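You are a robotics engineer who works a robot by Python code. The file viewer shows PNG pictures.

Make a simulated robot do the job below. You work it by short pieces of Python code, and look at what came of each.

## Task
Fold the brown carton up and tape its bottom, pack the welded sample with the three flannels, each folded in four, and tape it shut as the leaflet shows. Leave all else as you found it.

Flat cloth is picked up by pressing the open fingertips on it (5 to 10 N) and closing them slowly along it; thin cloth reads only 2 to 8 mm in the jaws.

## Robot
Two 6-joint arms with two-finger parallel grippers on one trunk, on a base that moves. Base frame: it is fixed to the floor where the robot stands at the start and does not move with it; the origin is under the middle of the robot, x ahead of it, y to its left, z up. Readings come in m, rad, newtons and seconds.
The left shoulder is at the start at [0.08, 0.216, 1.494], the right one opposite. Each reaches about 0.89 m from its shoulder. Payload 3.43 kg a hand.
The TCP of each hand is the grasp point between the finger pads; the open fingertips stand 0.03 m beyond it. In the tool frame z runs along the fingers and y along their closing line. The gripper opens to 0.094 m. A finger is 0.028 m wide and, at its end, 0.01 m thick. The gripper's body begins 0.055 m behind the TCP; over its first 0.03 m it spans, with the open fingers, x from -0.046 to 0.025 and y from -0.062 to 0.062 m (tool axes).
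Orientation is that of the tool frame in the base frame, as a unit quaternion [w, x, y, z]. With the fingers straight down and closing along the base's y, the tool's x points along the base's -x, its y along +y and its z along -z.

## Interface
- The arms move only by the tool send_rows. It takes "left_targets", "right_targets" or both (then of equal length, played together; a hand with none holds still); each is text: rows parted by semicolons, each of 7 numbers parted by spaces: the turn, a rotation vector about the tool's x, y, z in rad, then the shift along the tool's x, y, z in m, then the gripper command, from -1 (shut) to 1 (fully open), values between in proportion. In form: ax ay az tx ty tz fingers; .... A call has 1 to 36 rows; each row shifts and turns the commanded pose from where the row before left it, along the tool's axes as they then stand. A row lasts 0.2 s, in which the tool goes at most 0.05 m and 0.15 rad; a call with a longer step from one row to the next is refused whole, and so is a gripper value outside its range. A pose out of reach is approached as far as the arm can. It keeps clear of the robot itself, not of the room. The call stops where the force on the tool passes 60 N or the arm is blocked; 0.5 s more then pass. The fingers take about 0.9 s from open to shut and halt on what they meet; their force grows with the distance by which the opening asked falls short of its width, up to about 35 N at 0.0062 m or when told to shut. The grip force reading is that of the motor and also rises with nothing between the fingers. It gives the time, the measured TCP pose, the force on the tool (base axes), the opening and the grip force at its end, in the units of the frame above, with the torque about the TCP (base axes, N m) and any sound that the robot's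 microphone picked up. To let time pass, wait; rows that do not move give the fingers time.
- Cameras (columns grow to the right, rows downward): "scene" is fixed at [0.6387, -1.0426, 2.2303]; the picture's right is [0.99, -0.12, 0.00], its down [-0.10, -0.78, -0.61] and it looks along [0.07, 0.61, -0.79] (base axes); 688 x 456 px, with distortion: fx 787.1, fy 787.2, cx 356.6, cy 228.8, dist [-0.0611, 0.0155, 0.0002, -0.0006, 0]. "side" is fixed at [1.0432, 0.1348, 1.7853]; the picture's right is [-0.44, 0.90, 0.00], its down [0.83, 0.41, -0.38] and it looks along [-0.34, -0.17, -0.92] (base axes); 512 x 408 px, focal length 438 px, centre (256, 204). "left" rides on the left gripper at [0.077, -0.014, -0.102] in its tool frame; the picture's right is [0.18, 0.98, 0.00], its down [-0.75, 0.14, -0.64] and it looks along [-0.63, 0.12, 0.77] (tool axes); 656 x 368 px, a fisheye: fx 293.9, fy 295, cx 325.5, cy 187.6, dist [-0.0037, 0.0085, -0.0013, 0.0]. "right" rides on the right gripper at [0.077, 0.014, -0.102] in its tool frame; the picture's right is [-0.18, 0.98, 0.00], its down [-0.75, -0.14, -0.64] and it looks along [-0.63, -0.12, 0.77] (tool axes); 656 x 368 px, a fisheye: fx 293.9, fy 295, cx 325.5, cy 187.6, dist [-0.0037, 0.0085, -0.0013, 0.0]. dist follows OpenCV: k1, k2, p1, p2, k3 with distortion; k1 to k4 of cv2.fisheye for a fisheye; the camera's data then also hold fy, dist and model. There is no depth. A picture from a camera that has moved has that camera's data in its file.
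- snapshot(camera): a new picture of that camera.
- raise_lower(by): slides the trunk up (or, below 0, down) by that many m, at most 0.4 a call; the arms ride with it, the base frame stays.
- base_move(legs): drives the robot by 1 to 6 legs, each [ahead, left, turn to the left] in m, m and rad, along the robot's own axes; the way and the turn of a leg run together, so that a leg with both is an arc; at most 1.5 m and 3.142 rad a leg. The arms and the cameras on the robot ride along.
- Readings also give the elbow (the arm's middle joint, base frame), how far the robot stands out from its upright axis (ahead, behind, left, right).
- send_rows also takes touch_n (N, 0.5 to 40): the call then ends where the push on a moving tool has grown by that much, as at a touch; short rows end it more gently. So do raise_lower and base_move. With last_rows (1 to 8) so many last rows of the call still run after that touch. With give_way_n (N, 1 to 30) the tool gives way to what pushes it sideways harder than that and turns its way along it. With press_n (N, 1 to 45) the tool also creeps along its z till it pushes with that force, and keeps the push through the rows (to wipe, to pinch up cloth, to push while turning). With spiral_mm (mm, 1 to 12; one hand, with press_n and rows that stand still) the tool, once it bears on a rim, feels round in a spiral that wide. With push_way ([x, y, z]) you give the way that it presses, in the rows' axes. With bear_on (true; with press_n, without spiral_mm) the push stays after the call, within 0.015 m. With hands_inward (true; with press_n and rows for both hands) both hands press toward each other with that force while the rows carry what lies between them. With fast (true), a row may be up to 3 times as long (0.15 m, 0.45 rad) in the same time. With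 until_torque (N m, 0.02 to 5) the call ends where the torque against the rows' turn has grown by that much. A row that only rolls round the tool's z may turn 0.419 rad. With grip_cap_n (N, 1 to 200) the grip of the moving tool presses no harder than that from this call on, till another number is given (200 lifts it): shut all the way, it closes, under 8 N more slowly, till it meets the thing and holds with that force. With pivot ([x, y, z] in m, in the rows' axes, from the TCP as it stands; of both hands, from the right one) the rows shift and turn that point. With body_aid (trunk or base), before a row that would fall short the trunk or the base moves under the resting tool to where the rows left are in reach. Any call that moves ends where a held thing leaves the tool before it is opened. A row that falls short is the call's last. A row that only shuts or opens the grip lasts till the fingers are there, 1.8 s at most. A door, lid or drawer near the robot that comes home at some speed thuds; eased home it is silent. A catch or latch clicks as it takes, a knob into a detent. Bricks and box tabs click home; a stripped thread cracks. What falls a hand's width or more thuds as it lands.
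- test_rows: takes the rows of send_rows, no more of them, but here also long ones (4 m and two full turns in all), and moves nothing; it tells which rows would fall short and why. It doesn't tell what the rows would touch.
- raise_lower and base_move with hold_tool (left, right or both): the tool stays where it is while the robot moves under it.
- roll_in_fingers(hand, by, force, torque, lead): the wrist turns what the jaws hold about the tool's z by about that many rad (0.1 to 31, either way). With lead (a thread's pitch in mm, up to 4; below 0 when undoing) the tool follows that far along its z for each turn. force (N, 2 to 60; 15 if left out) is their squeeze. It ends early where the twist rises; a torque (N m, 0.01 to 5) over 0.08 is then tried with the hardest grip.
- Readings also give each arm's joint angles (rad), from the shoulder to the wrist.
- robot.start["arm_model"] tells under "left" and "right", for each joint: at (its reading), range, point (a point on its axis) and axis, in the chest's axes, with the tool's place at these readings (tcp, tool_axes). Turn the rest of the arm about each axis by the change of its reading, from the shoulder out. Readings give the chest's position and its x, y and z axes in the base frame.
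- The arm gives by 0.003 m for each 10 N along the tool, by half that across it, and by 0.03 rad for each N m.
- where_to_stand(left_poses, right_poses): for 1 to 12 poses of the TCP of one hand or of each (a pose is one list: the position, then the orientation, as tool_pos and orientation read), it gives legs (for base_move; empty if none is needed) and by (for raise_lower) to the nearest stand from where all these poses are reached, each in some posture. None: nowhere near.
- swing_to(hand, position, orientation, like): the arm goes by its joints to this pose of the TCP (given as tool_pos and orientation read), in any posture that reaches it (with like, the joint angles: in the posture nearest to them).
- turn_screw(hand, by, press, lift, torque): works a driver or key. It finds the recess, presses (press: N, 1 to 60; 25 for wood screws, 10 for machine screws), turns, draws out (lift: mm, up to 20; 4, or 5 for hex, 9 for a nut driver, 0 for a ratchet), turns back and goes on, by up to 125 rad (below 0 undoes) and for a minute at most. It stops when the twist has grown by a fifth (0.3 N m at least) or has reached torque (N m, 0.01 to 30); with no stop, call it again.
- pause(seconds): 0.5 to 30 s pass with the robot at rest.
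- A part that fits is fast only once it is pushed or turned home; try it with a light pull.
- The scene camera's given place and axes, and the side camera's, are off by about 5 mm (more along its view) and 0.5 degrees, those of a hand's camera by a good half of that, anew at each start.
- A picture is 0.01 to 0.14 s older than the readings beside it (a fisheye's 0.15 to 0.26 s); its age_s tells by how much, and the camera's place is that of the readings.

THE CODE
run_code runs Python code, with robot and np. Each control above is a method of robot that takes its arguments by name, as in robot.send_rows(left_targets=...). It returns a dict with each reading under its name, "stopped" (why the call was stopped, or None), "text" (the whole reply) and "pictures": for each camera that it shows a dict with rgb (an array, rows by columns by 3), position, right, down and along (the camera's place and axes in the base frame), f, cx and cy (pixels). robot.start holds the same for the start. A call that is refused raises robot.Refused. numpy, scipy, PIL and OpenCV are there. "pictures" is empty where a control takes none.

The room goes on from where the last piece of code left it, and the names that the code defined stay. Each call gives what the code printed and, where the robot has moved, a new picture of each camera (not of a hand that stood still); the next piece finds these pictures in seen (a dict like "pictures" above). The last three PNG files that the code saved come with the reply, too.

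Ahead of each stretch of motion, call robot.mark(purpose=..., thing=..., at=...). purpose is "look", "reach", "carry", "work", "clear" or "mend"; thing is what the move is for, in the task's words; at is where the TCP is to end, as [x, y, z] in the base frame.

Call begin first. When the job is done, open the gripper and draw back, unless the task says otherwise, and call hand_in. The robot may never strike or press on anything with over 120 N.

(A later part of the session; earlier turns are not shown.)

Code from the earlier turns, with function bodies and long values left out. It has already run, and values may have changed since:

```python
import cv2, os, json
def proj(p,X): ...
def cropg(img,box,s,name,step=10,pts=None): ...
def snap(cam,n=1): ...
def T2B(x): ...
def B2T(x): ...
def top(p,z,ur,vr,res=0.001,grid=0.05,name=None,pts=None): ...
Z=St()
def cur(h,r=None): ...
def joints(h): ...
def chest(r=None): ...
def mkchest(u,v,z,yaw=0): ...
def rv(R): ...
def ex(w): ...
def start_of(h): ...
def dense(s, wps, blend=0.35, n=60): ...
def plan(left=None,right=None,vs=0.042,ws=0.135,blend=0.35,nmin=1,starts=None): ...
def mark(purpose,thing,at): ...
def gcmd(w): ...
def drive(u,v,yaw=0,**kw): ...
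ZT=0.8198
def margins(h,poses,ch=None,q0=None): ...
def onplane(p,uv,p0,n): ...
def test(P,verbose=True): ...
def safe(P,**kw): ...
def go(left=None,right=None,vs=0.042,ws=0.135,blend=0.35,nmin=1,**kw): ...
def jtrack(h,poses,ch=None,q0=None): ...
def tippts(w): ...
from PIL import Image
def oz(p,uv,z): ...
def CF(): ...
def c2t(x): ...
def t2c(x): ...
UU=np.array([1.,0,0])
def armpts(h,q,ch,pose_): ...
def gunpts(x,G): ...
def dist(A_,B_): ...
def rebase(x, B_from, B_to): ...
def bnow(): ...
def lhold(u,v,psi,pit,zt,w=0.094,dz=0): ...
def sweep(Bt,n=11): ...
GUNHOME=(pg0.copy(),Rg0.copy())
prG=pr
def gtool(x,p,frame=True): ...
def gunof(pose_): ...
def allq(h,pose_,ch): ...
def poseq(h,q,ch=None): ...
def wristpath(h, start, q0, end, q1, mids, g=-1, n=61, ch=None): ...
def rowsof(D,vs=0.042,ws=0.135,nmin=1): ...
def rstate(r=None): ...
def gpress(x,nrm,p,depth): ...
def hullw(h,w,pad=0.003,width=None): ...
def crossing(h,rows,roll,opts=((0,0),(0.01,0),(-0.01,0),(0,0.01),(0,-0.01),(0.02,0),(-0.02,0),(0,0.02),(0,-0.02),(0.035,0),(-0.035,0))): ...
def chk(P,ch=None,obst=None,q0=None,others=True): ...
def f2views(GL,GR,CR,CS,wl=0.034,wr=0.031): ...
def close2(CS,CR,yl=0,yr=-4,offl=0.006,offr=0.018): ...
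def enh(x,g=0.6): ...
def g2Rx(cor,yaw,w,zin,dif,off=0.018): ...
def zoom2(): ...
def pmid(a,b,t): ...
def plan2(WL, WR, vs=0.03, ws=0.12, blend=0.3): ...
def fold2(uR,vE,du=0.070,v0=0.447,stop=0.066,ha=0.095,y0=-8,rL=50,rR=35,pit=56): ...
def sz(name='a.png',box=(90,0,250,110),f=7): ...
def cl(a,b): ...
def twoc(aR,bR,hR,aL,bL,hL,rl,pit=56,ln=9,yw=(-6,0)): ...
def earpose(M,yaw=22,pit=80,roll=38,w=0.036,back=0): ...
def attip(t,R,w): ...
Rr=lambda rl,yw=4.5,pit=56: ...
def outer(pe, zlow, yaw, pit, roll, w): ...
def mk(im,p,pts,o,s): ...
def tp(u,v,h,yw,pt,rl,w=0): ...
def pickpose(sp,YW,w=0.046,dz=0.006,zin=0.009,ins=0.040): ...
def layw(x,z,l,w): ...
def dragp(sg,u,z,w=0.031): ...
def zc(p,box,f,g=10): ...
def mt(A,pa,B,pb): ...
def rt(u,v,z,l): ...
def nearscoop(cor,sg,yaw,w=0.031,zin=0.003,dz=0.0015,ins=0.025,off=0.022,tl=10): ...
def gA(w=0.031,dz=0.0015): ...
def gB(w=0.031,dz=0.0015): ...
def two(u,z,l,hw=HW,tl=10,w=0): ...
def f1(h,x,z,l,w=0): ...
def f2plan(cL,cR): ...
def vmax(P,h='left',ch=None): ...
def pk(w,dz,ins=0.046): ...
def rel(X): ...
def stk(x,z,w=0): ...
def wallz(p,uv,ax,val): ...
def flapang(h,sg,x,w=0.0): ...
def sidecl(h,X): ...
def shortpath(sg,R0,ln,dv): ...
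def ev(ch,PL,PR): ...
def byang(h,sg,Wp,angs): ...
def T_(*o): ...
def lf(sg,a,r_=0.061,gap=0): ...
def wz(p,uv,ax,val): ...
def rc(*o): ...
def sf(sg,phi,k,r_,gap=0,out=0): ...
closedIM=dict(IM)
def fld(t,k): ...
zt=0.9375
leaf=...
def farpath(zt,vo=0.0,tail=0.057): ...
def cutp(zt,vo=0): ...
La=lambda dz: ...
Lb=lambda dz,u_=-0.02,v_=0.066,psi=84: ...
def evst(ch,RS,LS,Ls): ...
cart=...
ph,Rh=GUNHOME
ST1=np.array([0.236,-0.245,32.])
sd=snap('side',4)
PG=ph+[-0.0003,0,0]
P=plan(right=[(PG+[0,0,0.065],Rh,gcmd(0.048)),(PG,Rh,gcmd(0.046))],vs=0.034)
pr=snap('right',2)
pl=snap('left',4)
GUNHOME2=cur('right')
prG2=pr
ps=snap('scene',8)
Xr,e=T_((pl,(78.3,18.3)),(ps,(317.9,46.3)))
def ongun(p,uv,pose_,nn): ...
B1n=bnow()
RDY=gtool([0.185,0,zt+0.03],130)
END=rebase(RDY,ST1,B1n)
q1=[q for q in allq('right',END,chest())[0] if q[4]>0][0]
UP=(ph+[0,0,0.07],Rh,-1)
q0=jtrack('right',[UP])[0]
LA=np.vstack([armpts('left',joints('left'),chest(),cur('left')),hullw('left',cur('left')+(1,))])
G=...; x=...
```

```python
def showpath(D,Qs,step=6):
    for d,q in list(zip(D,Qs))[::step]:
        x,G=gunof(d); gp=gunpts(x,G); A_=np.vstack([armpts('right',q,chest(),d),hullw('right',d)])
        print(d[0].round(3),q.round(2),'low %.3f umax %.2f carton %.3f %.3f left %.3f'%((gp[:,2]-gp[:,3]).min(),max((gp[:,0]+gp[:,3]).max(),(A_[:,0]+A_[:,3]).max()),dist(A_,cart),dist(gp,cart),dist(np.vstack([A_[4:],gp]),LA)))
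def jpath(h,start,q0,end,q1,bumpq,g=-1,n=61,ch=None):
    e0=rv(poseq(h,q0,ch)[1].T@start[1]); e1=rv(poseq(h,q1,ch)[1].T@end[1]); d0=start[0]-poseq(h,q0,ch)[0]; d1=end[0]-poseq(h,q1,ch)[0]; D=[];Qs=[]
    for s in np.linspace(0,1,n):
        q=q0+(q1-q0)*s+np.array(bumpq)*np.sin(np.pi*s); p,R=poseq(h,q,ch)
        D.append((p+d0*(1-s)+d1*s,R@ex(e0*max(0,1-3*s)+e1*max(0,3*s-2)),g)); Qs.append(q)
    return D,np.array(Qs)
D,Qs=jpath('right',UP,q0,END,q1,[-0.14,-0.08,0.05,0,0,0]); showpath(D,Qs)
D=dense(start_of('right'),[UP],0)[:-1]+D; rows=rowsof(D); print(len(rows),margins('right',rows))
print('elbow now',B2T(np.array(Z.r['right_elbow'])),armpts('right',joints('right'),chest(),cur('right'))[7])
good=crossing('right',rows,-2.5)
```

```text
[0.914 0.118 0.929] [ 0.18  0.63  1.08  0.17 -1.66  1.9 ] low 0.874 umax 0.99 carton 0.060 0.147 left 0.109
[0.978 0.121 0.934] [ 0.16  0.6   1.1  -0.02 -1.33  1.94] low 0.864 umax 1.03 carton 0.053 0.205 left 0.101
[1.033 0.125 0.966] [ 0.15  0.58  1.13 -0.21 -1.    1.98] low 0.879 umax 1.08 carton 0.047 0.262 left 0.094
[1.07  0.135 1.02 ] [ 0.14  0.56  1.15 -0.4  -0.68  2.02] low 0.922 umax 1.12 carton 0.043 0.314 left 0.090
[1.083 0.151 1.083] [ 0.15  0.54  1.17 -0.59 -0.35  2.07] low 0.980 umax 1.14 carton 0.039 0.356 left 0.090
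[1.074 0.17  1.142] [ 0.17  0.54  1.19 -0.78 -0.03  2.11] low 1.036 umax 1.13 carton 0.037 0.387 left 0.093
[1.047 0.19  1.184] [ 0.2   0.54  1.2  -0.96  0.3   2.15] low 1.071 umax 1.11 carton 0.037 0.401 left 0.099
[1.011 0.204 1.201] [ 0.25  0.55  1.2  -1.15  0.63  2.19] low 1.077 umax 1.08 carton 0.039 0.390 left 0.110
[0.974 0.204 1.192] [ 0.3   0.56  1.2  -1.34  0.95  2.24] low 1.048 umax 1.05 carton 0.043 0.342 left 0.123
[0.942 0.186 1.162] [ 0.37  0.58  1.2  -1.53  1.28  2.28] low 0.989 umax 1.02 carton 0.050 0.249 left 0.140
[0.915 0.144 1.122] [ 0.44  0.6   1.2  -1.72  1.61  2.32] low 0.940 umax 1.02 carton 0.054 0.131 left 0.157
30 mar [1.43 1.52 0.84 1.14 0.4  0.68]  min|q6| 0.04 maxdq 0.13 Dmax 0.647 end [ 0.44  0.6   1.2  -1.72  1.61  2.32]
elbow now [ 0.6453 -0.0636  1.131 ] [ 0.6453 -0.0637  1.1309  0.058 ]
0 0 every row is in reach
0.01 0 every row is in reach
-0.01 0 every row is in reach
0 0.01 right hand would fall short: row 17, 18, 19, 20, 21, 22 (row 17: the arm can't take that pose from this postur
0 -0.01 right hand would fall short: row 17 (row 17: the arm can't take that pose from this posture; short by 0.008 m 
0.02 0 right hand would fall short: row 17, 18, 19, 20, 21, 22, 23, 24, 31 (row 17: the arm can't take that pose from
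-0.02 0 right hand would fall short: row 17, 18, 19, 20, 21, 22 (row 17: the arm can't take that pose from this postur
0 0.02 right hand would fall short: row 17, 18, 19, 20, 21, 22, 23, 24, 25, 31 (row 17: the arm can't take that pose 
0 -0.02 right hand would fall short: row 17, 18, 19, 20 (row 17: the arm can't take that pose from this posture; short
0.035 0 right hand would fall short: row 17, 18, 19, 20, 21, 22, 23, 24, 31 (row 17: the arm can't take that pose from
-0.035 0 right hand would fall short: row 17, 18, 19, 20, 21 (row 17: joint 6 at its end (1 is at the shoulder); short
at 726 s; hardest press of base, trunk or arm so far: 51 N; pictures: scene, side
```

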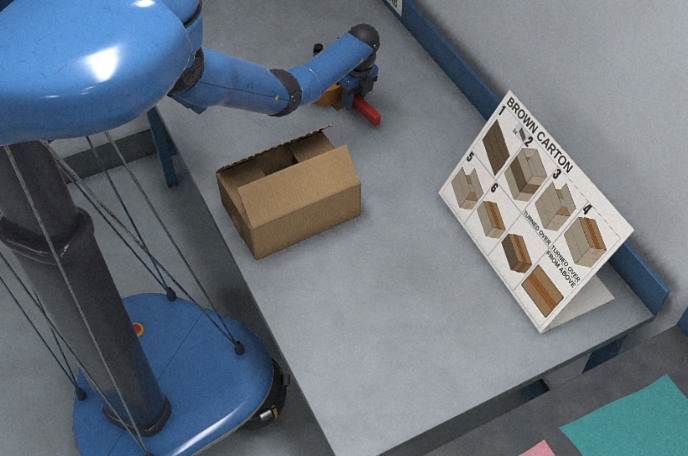

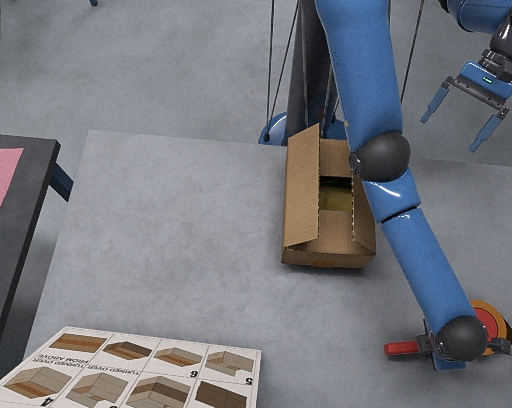

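```python
UP=(ph+[0.004,0,0.055],Rh,-1); q0=jtrack('right',[UP])[0]
D,Qs=jpath('right',UP,q0,END,q1,[-0.10,-0.11,0.26,0,0,0]); showpath(D,Qs)
D=dense(start_of('right'),[UP],0)[:-1]+D; rows=rowsof(D); print(len(rows),margins('right',rows))
good=crossing('right',rows,-2.5,opts=((0,0),(0,0.005),(0,-0.005),(0,0.01),(0,-0.01),(0,-0.015),(0.01,0),(-0.01,0)))
print('rail',oz(ps,(470,112),ZT),oz(ps,(650,315),ZT))
```

```text
[0.918 0.118 0.914] [ 0.18  0.64  1.01  0.17 -1.6   1.88] low 0.859 umax 1.00 carton 0.063 0.152 left 0.113
[0.992 0.117 0.94 ] [ 0.18  0.61  1.11 -0.02 -1.28  1.93] low 0.869 umax 1.04 carton 0.053 0.219 left 0.105
[1.051 0.116 0.998] [ 0.18  0.57  1.2  -0.21 -0.96  1.97] low 0.911 umax 1.10 carton 0.045 0.282 left 0.099
[1.084 0.117 1.076] [ 0.18  0.54  1.27 -0.4  -0.64  2.02] low 0.980 umax 1.14 carton 0.038 0.332 left 0.096
[1.088 0.124 1.155] [ 0.19  0.52  1.33 -0.59 -0.32  2.06] low 1.057 umax 1.14 carton 0.034 0.370 left 0.096
[1.069 0.138 1.219] [ 0.21  0.51  1.36 -0.78  0.    2.1 ] low 1.120 umax 1.12 carton 0.032 0.401 left 0.099
[1.036 0.158 1.255] [ 0.24  0.51  1.37 -0.97  0.32  2.15] low 1.148 umax 1.10 carton 0.032 0.418 left 0.105
[1.    0.177 1.257] [ 0.28  0.53  1.35 -1.15  0.64  2.19] low 1.137 umax 1.06 carton 0.035 0.402 left 0.114
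[0.968 0.187 1.228] [ 0.33  0.55  1.31 -1.34  0.96  2.23] low 1.078 umax 1.03 carton 0.041 0.348 left 0.126
[0.94  0.178 1.178] [ 0.38  0.57  1.26 -1.53  1.29  2.28] low 1.000 umax 1.02 carton 0.049 0.249 left 0.141
[0.915 0.144 1.122] [ 0.44  0.6   1.2  -1.72  1.61  2.32] low 0.940 umax 1.02 carton 0.054 0.131 left 0.157
31 mar [1.43 1.51 0.83 1.14 0.4  0.68]  min|q6| 0.05 maxdq 0.13 Dmax 0.648 end [ 0.44  0.6   1.2  -1.72  1.61  2.32]
0 0 every row is in reach
0 0.005 every row is in reach
0 -0.005 every row is in reach
0 0.01 right hand would fall short: row 18, 19, 20, 21, 22, 23 (row 18: the arm can't take that pose from this postur
0 -0.01 right hand would fall short: row 18 (row 18: the arm can't take that pose from this posture; short by 0.017 m 
0 -0.015 right hand would fall short: row 18, 19, 20, 21, 22, 23 (row 18: the arm can't take that pose from this postur
0.01 0 every row is in reach
-0.01 0 every row is in reach
rail [ 1.1719 -0.0369  0.8198] [ 1.1833 -0.726   0.8198]
at 726 s; hardest press of base, trunk or arm so far: 51 N; pictures: scene, side
```

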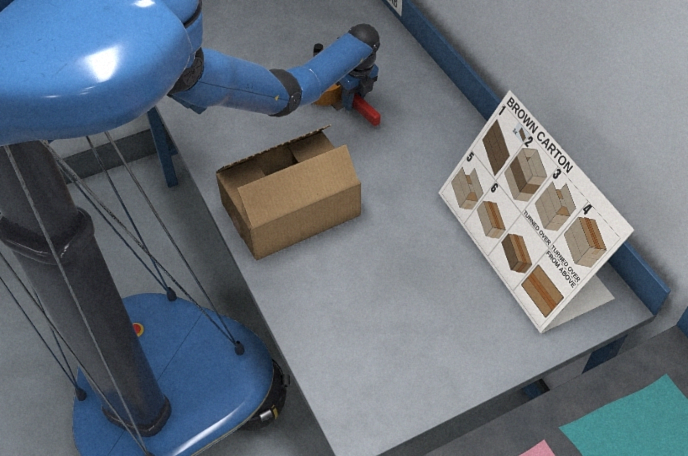

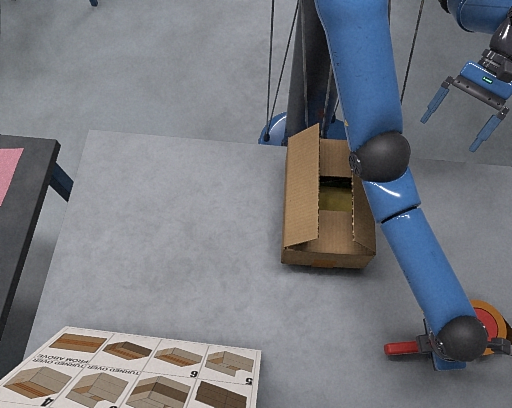

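```python
D,Qs=jpath('right',UP,q0,END,q1,[-0.17,-0.115,0.17,0,0,0]); showpath(D,Qs,10)
D=dense(start_of('right'),[UP],0)[:-1]+D; rows=rowsof(D); print(len(rows),margins('right',rows))
good=crossing('right',rows,-2.5,opts=((0,0),(0,0.004),(0,-0.004)))
if (0,0) in good:
    mark('carry','tape gun',END[0])
    r=safe({'right':rows})
    pr=snap('right',2)
    print('plate corner px compare'); Image.fromarray(np.vstack([prG2['rgb'][:200,60:420],pr['rgb'][:200,60:420]])).resize((1080,1200)).save('a.png')
```

```text
[0.918 0.118 0.914] [ 0.18  0.64  1.01  0.17 -1.6   1.88] low 0.859 umax 1.00 carton 0.063 0.152 left 0.113
[1.017 0.134 0.954] [ 0.14  0.58  1.12 -0.15 -1.07  1.96] low 0.871 umax 1.06 carton 0.048 0.249 left 0.093
[1.066 0.157 1.06 ] [ 0.12  0.53  1.22 -0.46 -0.53  2.03] low 0.961 umax 1.12 carton 0.037 0.332 left 0.083
[1.052 0.186 1.169] [ 0.14  0.51  1.27 -0.78  0.    2.1 ] low 1.066 umax 1.11 carton 0.031 0.389 left 0.084
[0.999 0.211 1.22 ] [ 0.2   0.52  1.28 -1.09  0.54  2.18] low 1.102 umax 1.07 carton 0.032 0.401 left 0.098
[0.949 0.206 1.194] [ 0.31  0.55  1.25 -1.41  1.07  2.25] low 1.035 umax 1.02 carton 0.041 0.319 left 0.123
[0.915 0.144 1.122] [ 0.44  0.6   1.2  -1.72  1.61  2.32] low 0.940 umax 1.02 carton 0.054 0.131 left 0.157
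30 mar [1.43 1.51 0.83 1.14 0.4  0.68]  min|q6| 0.03 maxdq 0.13 Dmax 0.648 end [ 0.44  0.6   1.2  -1.72  1.61  2.32]
0 0 every row is in reach
0 0.004 every row is in reach
0 -0.004 every row is in reach
t=733.0 stopped=None
 r p=[0.915  0.1437 1.1199] F=[-0.3  2.1 -3.2] T=[-0.05  0.18 -0.13] gap=0.0262 fg=34.9 q=[ 0.44  0.6   1.2  -1.72  1.6   2.32] dev=[-0.2 -0.1 -1.8] 0.005
 right joints allow a turn about the tool's z of: [0.698, -5.236] | hardest press of base, trunk or arm so far: 51 N | stops so far: 2, the hardest at 78 N
plate corner px compare
at 733 s; hardest press of base, trunk or arm so far: 51 N; pictures: scene, right, side, a.png
```

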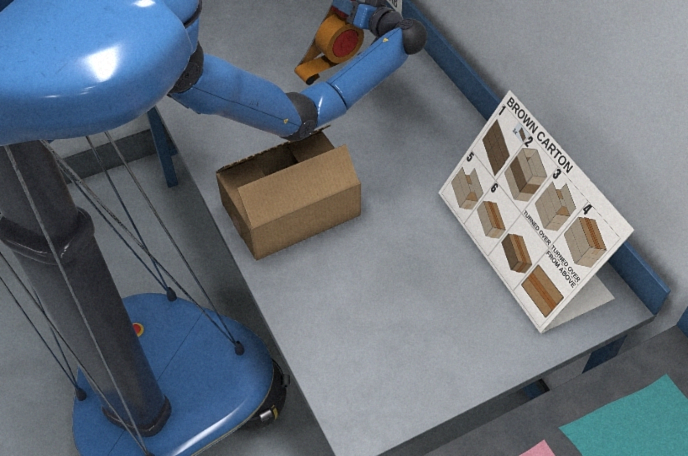

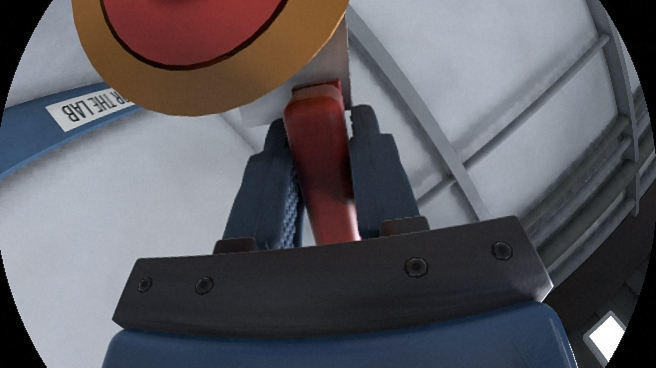

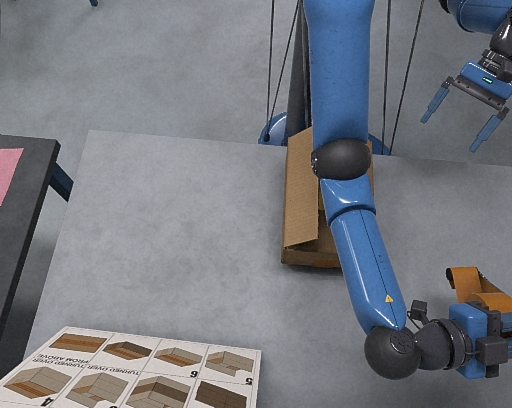

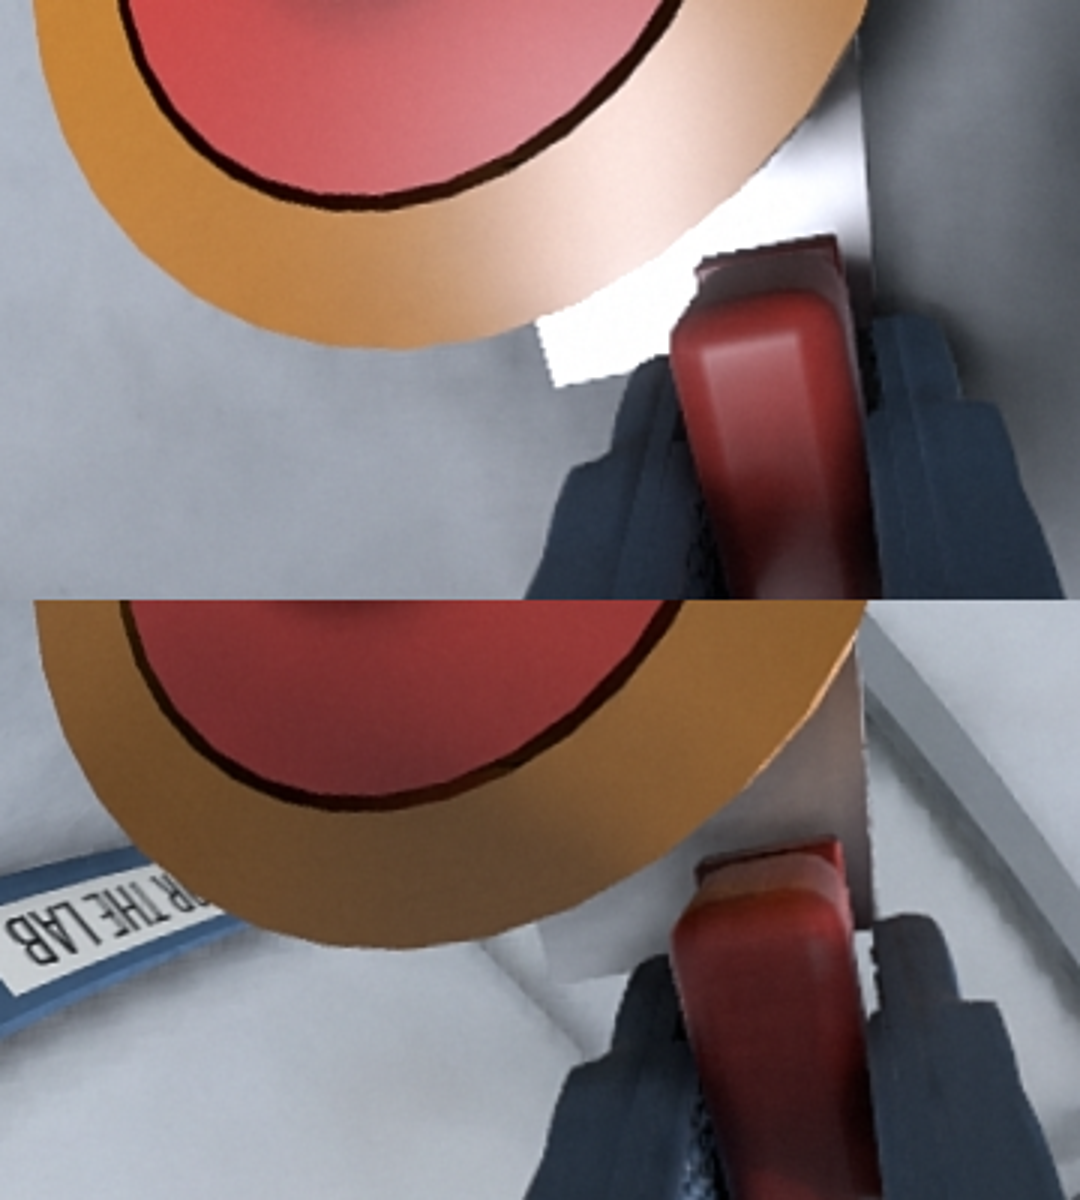

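```python
B0=bnow(); ok=True; ST1=np.array([0.236,-0.243,32.])
tipsL=T_((pl,(551,103)),(sd,(318.5,123.5)),(ps,(239.5,188))) if False else None
print('flap tips',T_((sd,(318.3,123.5)),(ps,(239,188.5))),T_((sd,(317.7,238)),(ps,(347,145))))
for B in sweep(ST1,9):
    ch=mkchest(B[0],B[1],chest()[0][2],np.radians(B[2])); a=rebase(cur('right'),B0,B)+(-1,); b=rebase(cur('left'),B0,B)+(1,)
    gp=gunpts(*gunof(a)); A_=np.vstack([armpts('right',joints('right'),ch,a),hullw('right',a)]); L_=np.vstack([armpts('left',joints('left'),ch,b),hullw('left',b)])
    d=(dist(gp,cart),dist(A_,cart),dist(L_,cart),dist(np.vstack([A_,gp]),leaf)); ok&=min(d)>0.015; print(B.round(3),np.round(d,3))
if ok:
    mark('carry','tape gun',RDY[0])
    r=drive(ST1[0],ST1[1],np.radians(ST1[2]))
    sd=snap('side',5); ps=snap('scene',5); pl=snap('left',3)
    x,G=gunof(cur('right')); ends=np.array([x+0.0255*G[:,2],x-0.0255*G[:,2]]); rstate()
    cropg(sd['rgb'],(260,100,420,340),4,'a.png',10,pts=proj(sd,T2B(ends))); cropg(ps['rgb'],(300,60,460,220),6,'b.png',10,pts=proj(ps,T2B(ends)))
```

```text
flap tips (array([ 0.5086, -0.1568,  0.9993]), [0.0013, 0.0013]) (array([ 0.7611, -0.1474,  0.9986]), [0.0026, 0.0026])
[ 0.228 -0.061 38.288] [0.131 0.053 0.123 0.203]
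[ 0.23  -0.084 37.502] [0.103 0.051 0.101 0.179]
[ 0.232 -0.106 36.716] [0.076 0.056 0.082 0.157]
[ 0.233 -0.129 35.93 ] [0.052 0.067 0.063 0.139]
[ 0.234 -0.152 35.144] [0.033 0.083 0.041 0.126]
[ 0.235 -0.175 34.358] [0.026 0.103 0.028 0.12 ]
[ 0.236 -0.197 33.572] [0.02  0.125 0.031 0.119]
[ 0.236 -0.22  32.786] [0.029 0.138 0.031 0.104]
[ 0.236 -0.243 32.   ] [0.042 0.153 0.027 0.094]
t=735.3 stopped=None
 l p=[ 0.5527 -0.1257  1.0688] F=[-1.2  0.5 -0.3] T=[-0.06 -0.23  0.11] gap=0.0941 fg=0.0 q=[-0.59 -0.15  2.44  0.43 -1.61  2.69]
 r p=[ 0.9457 -0.1266  1.1201] F=[-0.5  1.2 -3.4] T=[-0.06  0.27 -0.22] gap=0.0262 fg=35.2 q=[ 0.44  0.6   1.2  -1.72  1.6   2.32]
 hardest press of base, trunk or arm so far: 51 N | stops so far: 2, the hardest at 78 N
base (array([ 0.2368, -0.25  ]), np.float64(0.5535119296270821)) [ 0.2395 -0.2522  1.3949]
 roller [ 0.1884 -0.0088  0.9658] pitch 129.9 Fc [-0.5  1.2 -3.4] Tc [-0.05  0.27 -0.22] | left Fc [-1.2  0.6 -0.3]
at 735 s; hardest press of base, trunk or arm so far: 51 N; pictures: scene, right, left, side, a.png, b.png
```

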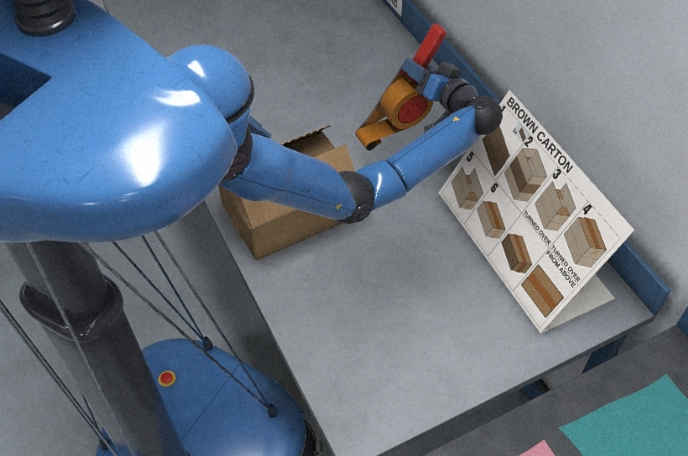

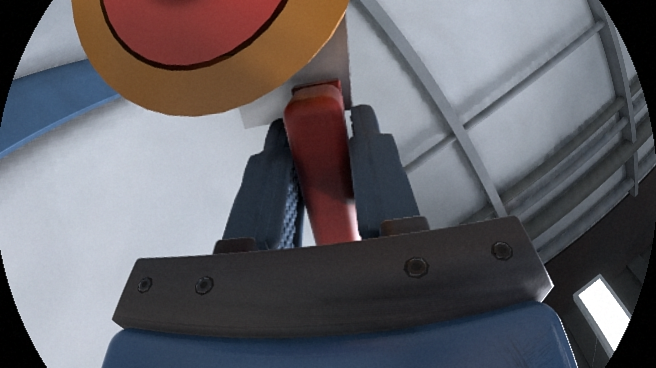

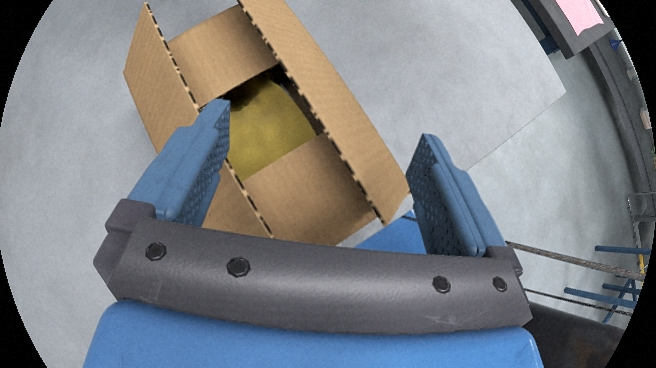

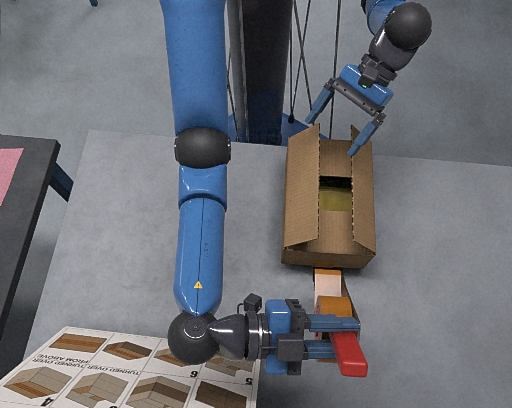

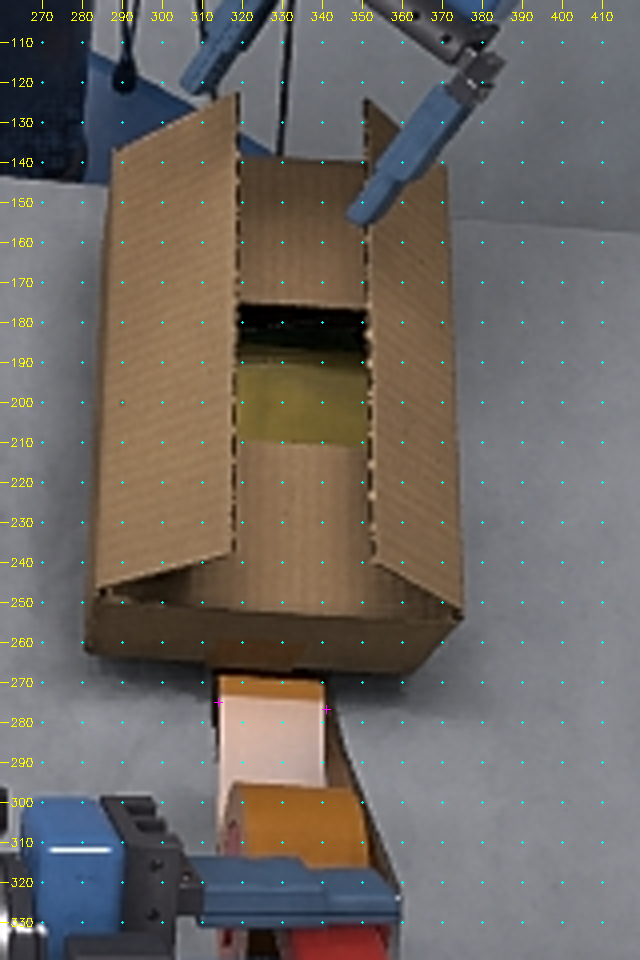

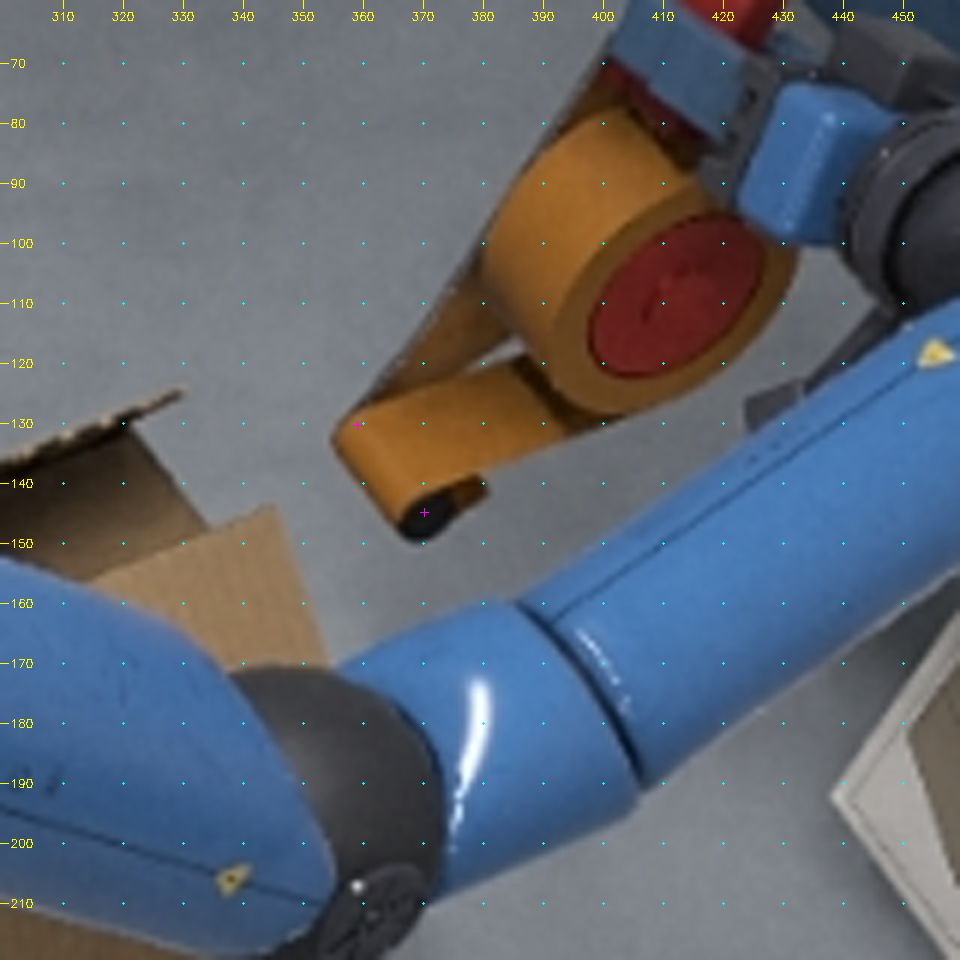

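```python
tl=[T_((pl,(147,2)),(sd,(353,238.3)),(ps,(330,125))),T_((sd,(317.7,237.7)),(ps,(345.3,143.7))),T_((pl,(385,224)),(sd,(318.5,123))),]
for a,e in tl: print(t2c((a,np.eye(3)))[0].round(4),e)
p,R=t2c(La(0))[:2]; X=p+tippts(0.094)@R.T; print(X[X[:,2]<X[:,2].min()+0.005].round(4))
print('bottom-time fingertip height at 11 N',(np.array([0,0,1.0538])+tippts(0.094)@lhold(0,0,40,45,0)[1].T)[:,2].min())
PRE=gtool([0.1442+0.014,0,zt-0.057],140)
P=plan(left=[La(0.072)],right=[gtool([0.172,-0.002,zt-0.015],136),PRE],vs=0.03); chk(P,chest(),leaf)
Pf=plan(right=farpath(zt),vs=0.018,ws=0.1,blend=0.2,starts={'right':PRE}); print(margins('right',P['right']+Pf['right'])); test({'right':P['right']+Pf['right']})
print('gun lowest',min((lambda g:(g[:,2]-g[:,3]).min())(gunpts(*gunof(w))) for w in P['right']+Pf['right'])-ZT)
Lh=hullw('left',La(0)); print('gun to left hand',min(dist(gunpts(*gunof(w)),Lh) for w in Pf['right']))
for psi,pit in((84,45),(78,45),(84,52),(78,50)):
    x=c2t(lhold(-0.02,0.066,psi,pit,zt)); p,R=t2c(x)[:2]; X=p+tippts(0.094)@R.T; H_=t2c((hullw('left',x)[:,:3].T,np.eye(3)))[0] if False else (hullw('left',x)[:,:3]-CF()[1])@CF()[0]
    print(psi,pit,margins('left',[La(0),x]),X[X[:,2]<X[:,2].min()+0.001].round(3)[:,:2].tolist(),'hand ymin',H_[:,1].min().round(3))
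```

```text
[0.1232 0.0305 1.0039] [0.002, 0.0023, 0.0005]
[ 0.1256 -0.033   1.0009] [0.0005, 0.0005]
[-0.1268 -0.034   1.0032] [0.0014, 0.0014]
[[-0.0441  0.0348  0.9375]
 [-0.0412  0.0388  0.9379]
 [-0.0411  0.0439  0.941 ]
 [-0.1059 -0.0388  0.9375]
 [-0.1093 -0.0424  0.9379]
 [-0.1143 -0.0434  0.941 ]]
bottom-time fingertip height at 11 N 1.022687301627792
left mar [1.28 0.94 0.13 2.41 0.41 0.33]  min|q6| 1.52 maxdq 0.02 Dmax 0.319 end [-0.56 -0.21  2.4   0.45 -1.52  2.62] | carton 0.426@4 mast 0.070 lowest 0.1569
right mar [1.44 1.52 0.72 1.14 0.41 0.7 ]  min|q6| 1.56 maxdq 0.12 Dmax 0.659 end [ 0.42  0.65  0.76 -1.71  1.56  2.11] | carton 0.038@4 mast 0.087 lowest 0.1235
arms 0.158@0 of 5 (end 0.181)
mar [1.44 0.72 0.15 0.99 0.41 0.68]  min|q6| 1.26 maxdq 0.12 Dmax 0.659 end [ 0.22 -0.43  2.42 -1.87  1.26  1.37]
TEST: every row is in reach
gun lowest 0.03270000000000006
gun to left hand 0.025968849709894787
84 45 mar [1.31 0.86 0.35 2.03 0.09 0.5 ]  min|q6| 1.29 maxdq 0.81 Dmax 0.502 end [-0.24  0.18  1.72  0.84 -1.92  1.69] [[0.028, 0.071], [0.033, 0.072], [-0.068, 0.061], [-0.073, 0.061]] hand ymin 0.041
78 45 mar [1.31 0.86 0.35 2.03 0.15 0.5 ]  min|q6| 1.29 maxdq 0.73 Dmax 0.488 end [-0.23  0.14  1.77  0.83 -1.86  1.77] [[0.027, 0.076], [0.032, 0.077], [-0.067, 0.056], [-0.072, 0.055]] hand ymin 0.036
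84 52 mar [1.31 0.86 0.35 2.15 0.06 0.5 ]  min|q6| 1.29 maxdq 0.77 Dmax 0.489 end [-0.29  0.19  1.77  0.72 -1.94  1.73] [[0.028, 0.071], [0.033, 0.072], [-0.068, 0.061], [-0.073, 0.061]] hand ymin 0.039
78 50 mar [1.31 0.86 0.35 2.12 0.13 0.5 ]  min|q6| 1.29 maxdq 0.70 Dmax 0.480 end [-0.27  0.15  1.81  0.74 -1.88  1.8 ] [[0.027, 0.076], [0.032, 0.077], [-0.067, 0.056], [-0.072, 0.055]] hand ymin 0.034
at 735 s; hardest press of base, trunk or arm so far: 51 N; pictures: scene, side
```

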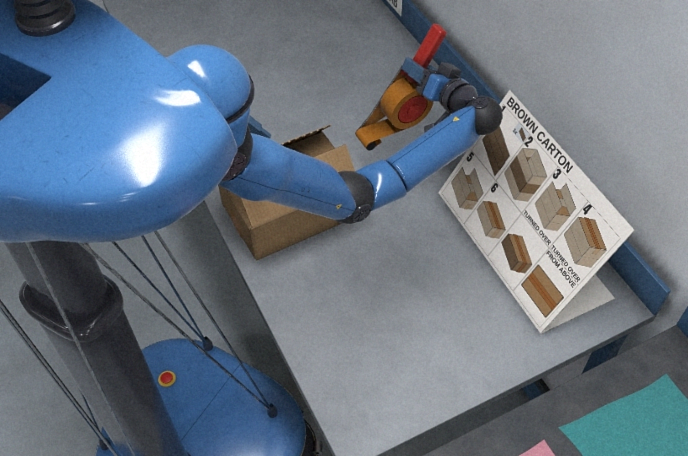

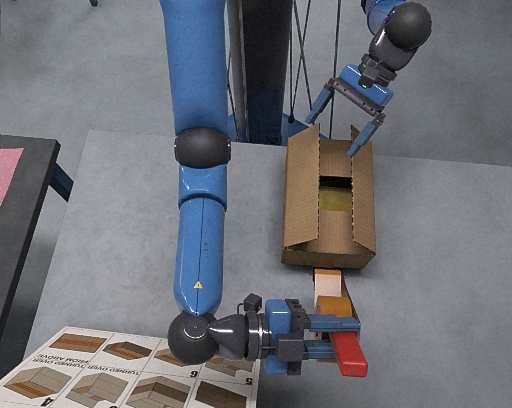

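```python
La=lambda dz,psi=40:c2t(lhold(-0.075,-0.0005,psi,45,zt,dz=dz))
P=plan(left=[La(0.071,37)],right=[gtool([0.172,-0.002,zt-0.015],136),PRE],vs=0.03)
mark('reach','long flaps of the carton',La(0.071)[0])
r=safe(P)
if not r['bad']:
    mark('work','long flaps of the carton',La(-0.004)[0])
    r=go(left=[La(0.045,37),La(-0.004)],vs=0.012,touch_n=17)
sd=snap('side',6); ps=snap('scene',4); pl=snap('left',3); rstate()
p,R=t2c(cur('left')); X=p+tippts(0.094)@R.T; print(X[X[:,2]<X[:,2].min()+0.002].round(4))
x,G=gunof(cur('right')); ends=np.array([x+0.0255*G[:,2],x-0.0255*G[:,2]])
cropg(sd['rgb'],(270,110,400,300),5,'a.png',10,pts=proj(sd,T2B(ends)))
Image.fromarray(zc(pl,(0,0,656,300),2,20)).save('b.png')
```

```text
t=737.4 stopped=None
 l p=[ 0.5479 -0.1138  1.0396] F=[ 0.3 -1.  -0.1] T=[-0.08  0.09  0.05] gap=0.0941 fg=0.0 q=[-0.58 -0.23  2.41  0.4  -1.49  2.67] dev=[-0.8  1.1 -0. ] 0.002
 r p=[ 0.9405 -0.1157  1.0112] F=[-0.7  0.4 -2.7] T=[-0.12  0.08 -0.1 ] gap=0.0262 fg=35.2 q=[ 0.42  0.65  0.76 -1.71  1.56  2.11] dev=[0.3 1.  0.4] 0.003
 left joints allow a turn about the tool's z of: [5.585, -0.349] | right joints allow a turn about the tool's z of: [0.873, -5.061] | hardest press of base, trunk or arm so far: 51 N | stops so far: 2, the hardest at 78 N
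t=740.9 stopped=None
 l p=[ 0.5475 -0.1154  0.9697] F=[-0.  -3.3 11.7] T=[-0.37  0.02  0.12] gap=0.0936 fg=0.0 q=[-0.55 -0.3   2.22  0.48 -1.27  2.49] dev=[-1.7 -0.9  5.1] 0.016
 left joints allow a turn about the tool's z of: [5.411, -0.524] | hardest press of base, trunk or arm so far: 51 N | stops so far: 2, the hardest at 78 N
 roller [ 0.1577 -0.0006  0.8814] pitch 140.0 Fc [-0.8  0.6 -2.9] Tc [-0.09  0.08 -0.12] | left Fc [-0.2 -3.3 11.7]
[[-0.0456  0.0351  0.9386]
 [-0.0427  0.0392  0.939 ]
 [-0.1071 -0.0385  0.9389]
 [-0.1106 -0.0422  0.9393]]
at 741 s; hardest press of base, trunk or arm so far: 51 N; pictures: scene, right, left, side, a.png, b.png
```

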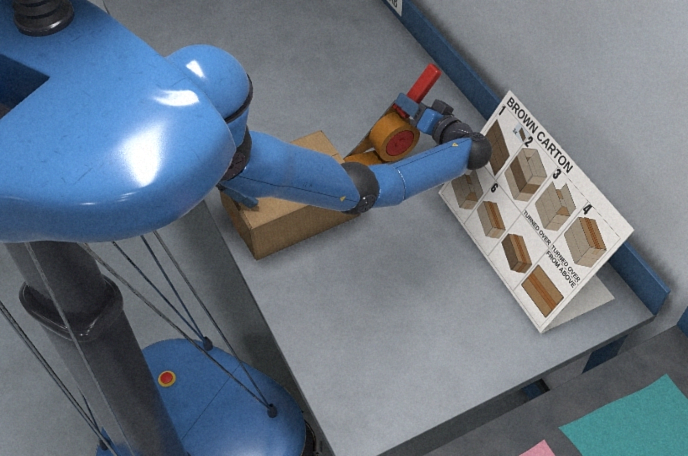

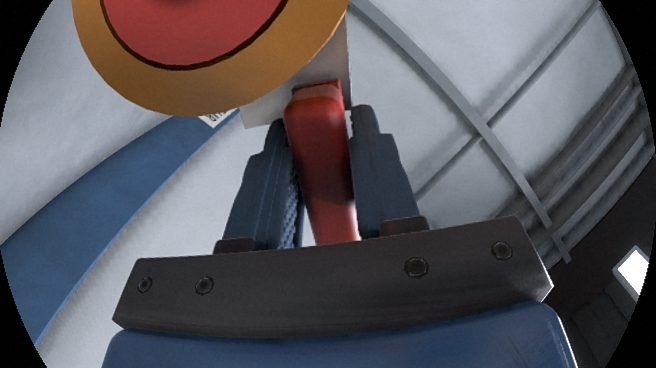

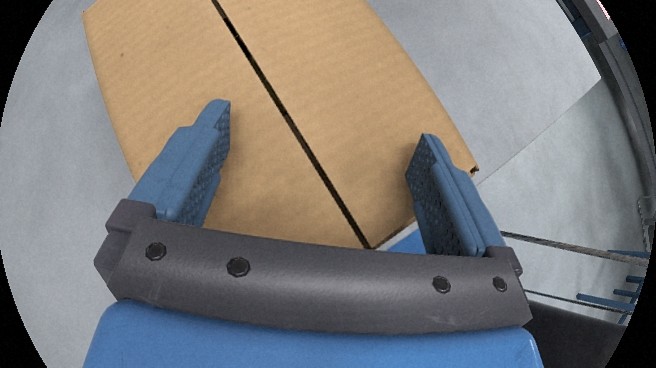

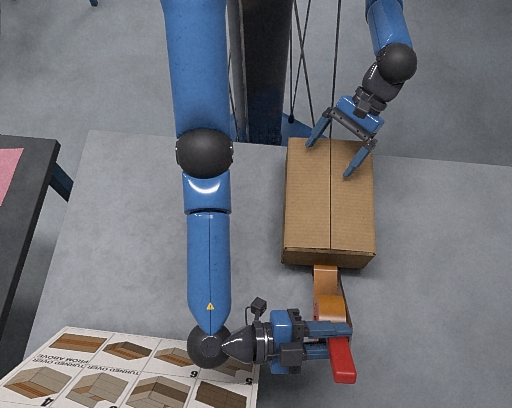

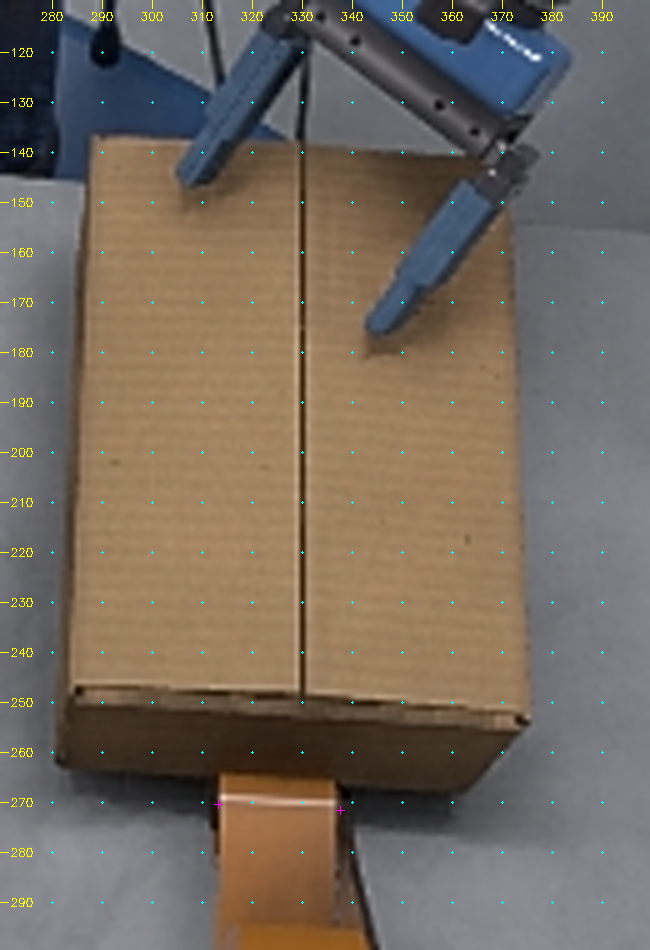

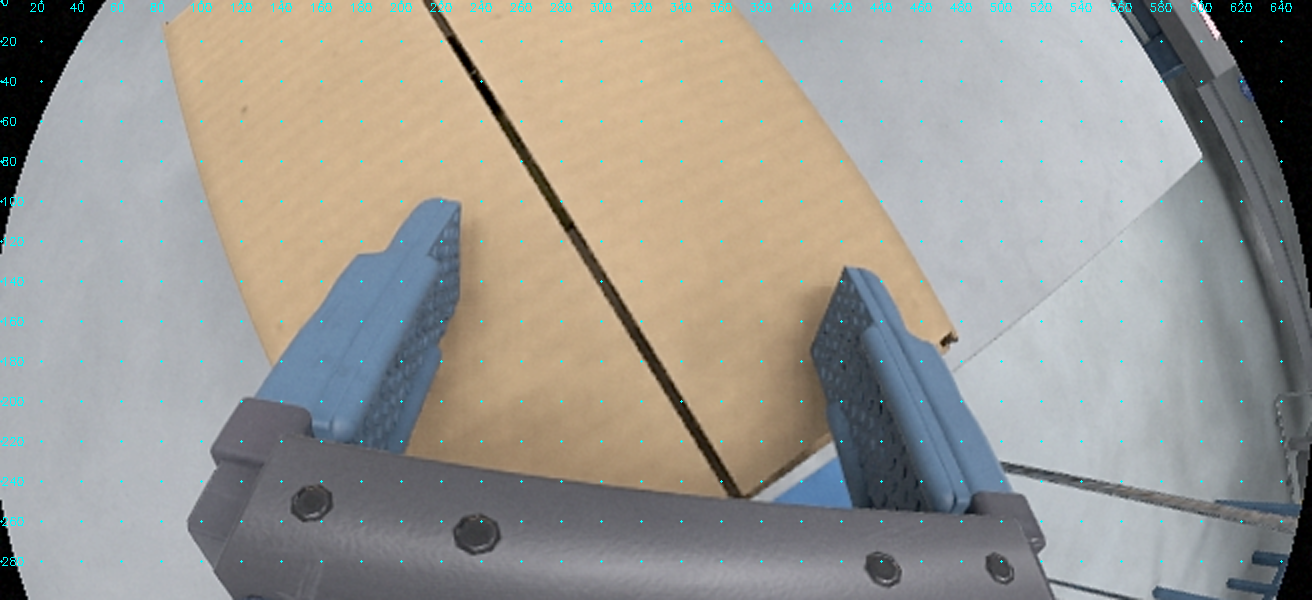

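```python
zt=0.9365
Lc=Z.cmd['left']; L1=(Lc[0]+[0,0,-0.0035],Lc[1],1)
PL=plan(left=[L1],vs=0.003)['left']
W1=gpress([0.1442,0,zt-0.056],UU,140,0.0085); W2=gpress([0.1442,0,zt-0.03],UU,138.5,0.008)
Pa=plan(right=[W1],vs=0.007)['right']; Pb=plan(right=[W2],vs=0.008,starts={'right':W1})['right']
PR=Pa+[W1]+Pb; P={'left':PL+[PL[-1]]*(len(PR)-len(PL)),'right':PR}
mark('work','tape on the carton top',W2[0])
r=safe(P); rstate()
sd=snap('side',8); ps=snap('scene',6)
cropg(np.clip(sd['rgb']*1.4,0,255).astype(np.uint8),(270,125,390,290),6,'a.png',10)
p,R=t2c(cur('left')); X=p+tippts(0.094)@R.T; print(X[X[:,2]<X[:,2].min()+0.002].round(4))
```

```text
t=743.5 stopped=None
 l p=[ 0.5483 -0.1138  0.965 ] F=[-0.2  0.5 10.5] T=[-0.3  -0.27  0.09] gap=0.0941 fg=0.1 q=[-0.55 -0.3   2.21  0.48 -1.26  2.49] dev=[-0.9  0.6  3.9] 0.013
 r p=[ 0.9161 -0.1173  1.0417] F=[ 4.4  1.6 -3. ] T=[-0.27 -0.37 -0.25] gap=0.0262 fg=34.5 q=[ 0.42  0.52  1.09 -1.71  1.58  2.26] dev=[1.2 0.4 1. ] 0.022
 left joints allow a turn about the tool's z of: [5.411, -0.524] | right joints allow a turn about the tool's z of: [0.698, -5.236] | heard: rip, rip | hardest press of base, trunk or arm so far: 51 N | stops so far: 2, the hardest at 78 N
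 roller [0.1404 0.0006 0.9044] pitch 137.2 Fc [ 4.5  1.4 -3. ] Tc [-0.28 -0.36 -0.25] | left Fc [-0.2  0.5 10.5]
[[-0.0448  0.0368  0.934 ]
 [-0.0419  0.0409  0.9344]
 [-0.1062 -0.037   0.934 ]
 [-0.1097 -0.0406  0.9344]]
at 743 s; hardest press of base, trunk or arm so far: 51 N; pictures: scene, right, left, side, a.png
```

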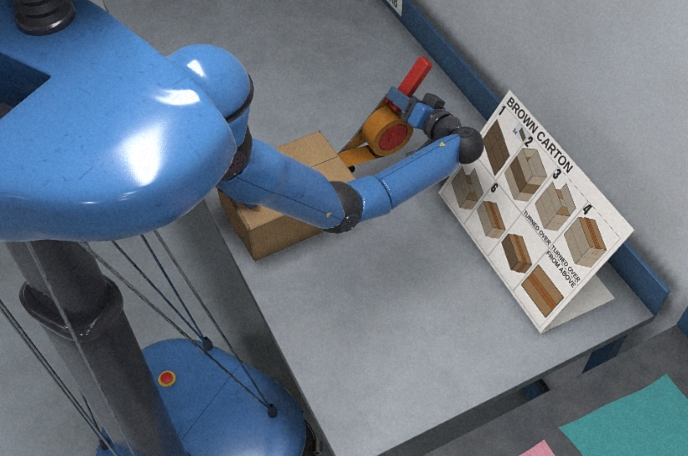

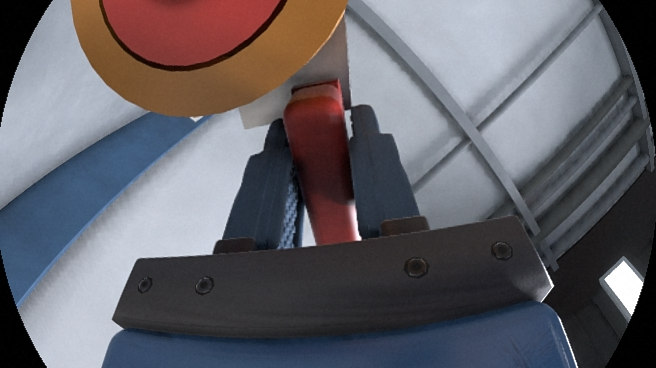

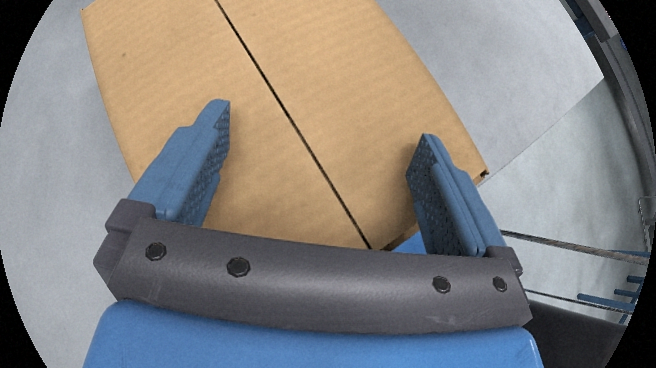

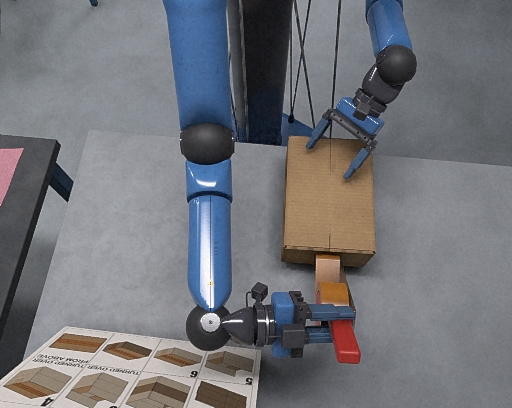

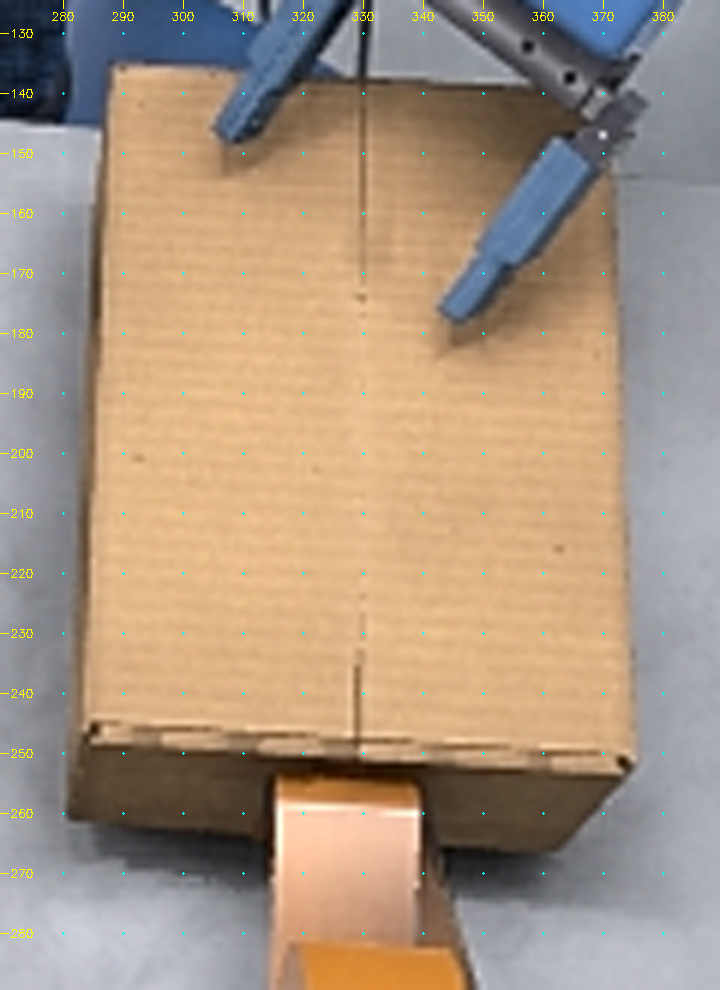

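```python
pl=snap('left',4)
Image.fromarray(np.hstack([zc(pl,(60,0,130,50),8,10),zc(pl,(455,150,525,200),8,10)])).save('a.png')
Image.fromarray(np.hstack([zc(ps,(275,120,355,190),8,10),zc(ps,(205,180,285,250),8,10)])).save('b.png')
for nm,o in(('near seam',((pl,(372,249.3)),(sd,(330,137.4)))),('near right',((pl,(487,172)),(sd,(288,135.4)))),('far left',((pl,(81,11)),(sd,(375,251.5)),(ps,(320,130.7))))):
    a,e=T_(*o); print(nm,t2c((a,np.eye(3)))[0].round(4),e)
for uv in((288,135.4),(375,251.7),(283,247),(329.2,248.5),(330,137.4)): print(uv,wallz(sd,uv,2,0.9335))
print(wallz(closedIM['side'],(375.3,253.5),2,0.9335),wallz(closedIM['side'],(283.3,248.5),2,0.9335))
```

```text
near seam [-0.1287  0.0006  0.9431] [0.0006, 0.0006]
near right [-0.1361 -0.0924  0.9317] [0.0005, 0.0005]
far left [0.1256 0.0911 0.9315] [0.0006, 0.0014, 0.0019]
(288, 135.4) [-0.1344 -0.0924  0.9335]
(375, 251.7) [0.1252 0.0913 0.9335]
(283, 247) [ 0.1267 -0.0938  0.9335]
(329.2, 248.5) [ 0.1242 -0.0007  0.9335]
(330, 137.4) [-0.135   0.0018  0.9335]
[0.1289 0.0917 0.9335] [ 0.1298 -0.0931  0.9335]
at 743 s; hardest press of base, trunk or arm so far: 51 N; pictures: a.png, b.png
```

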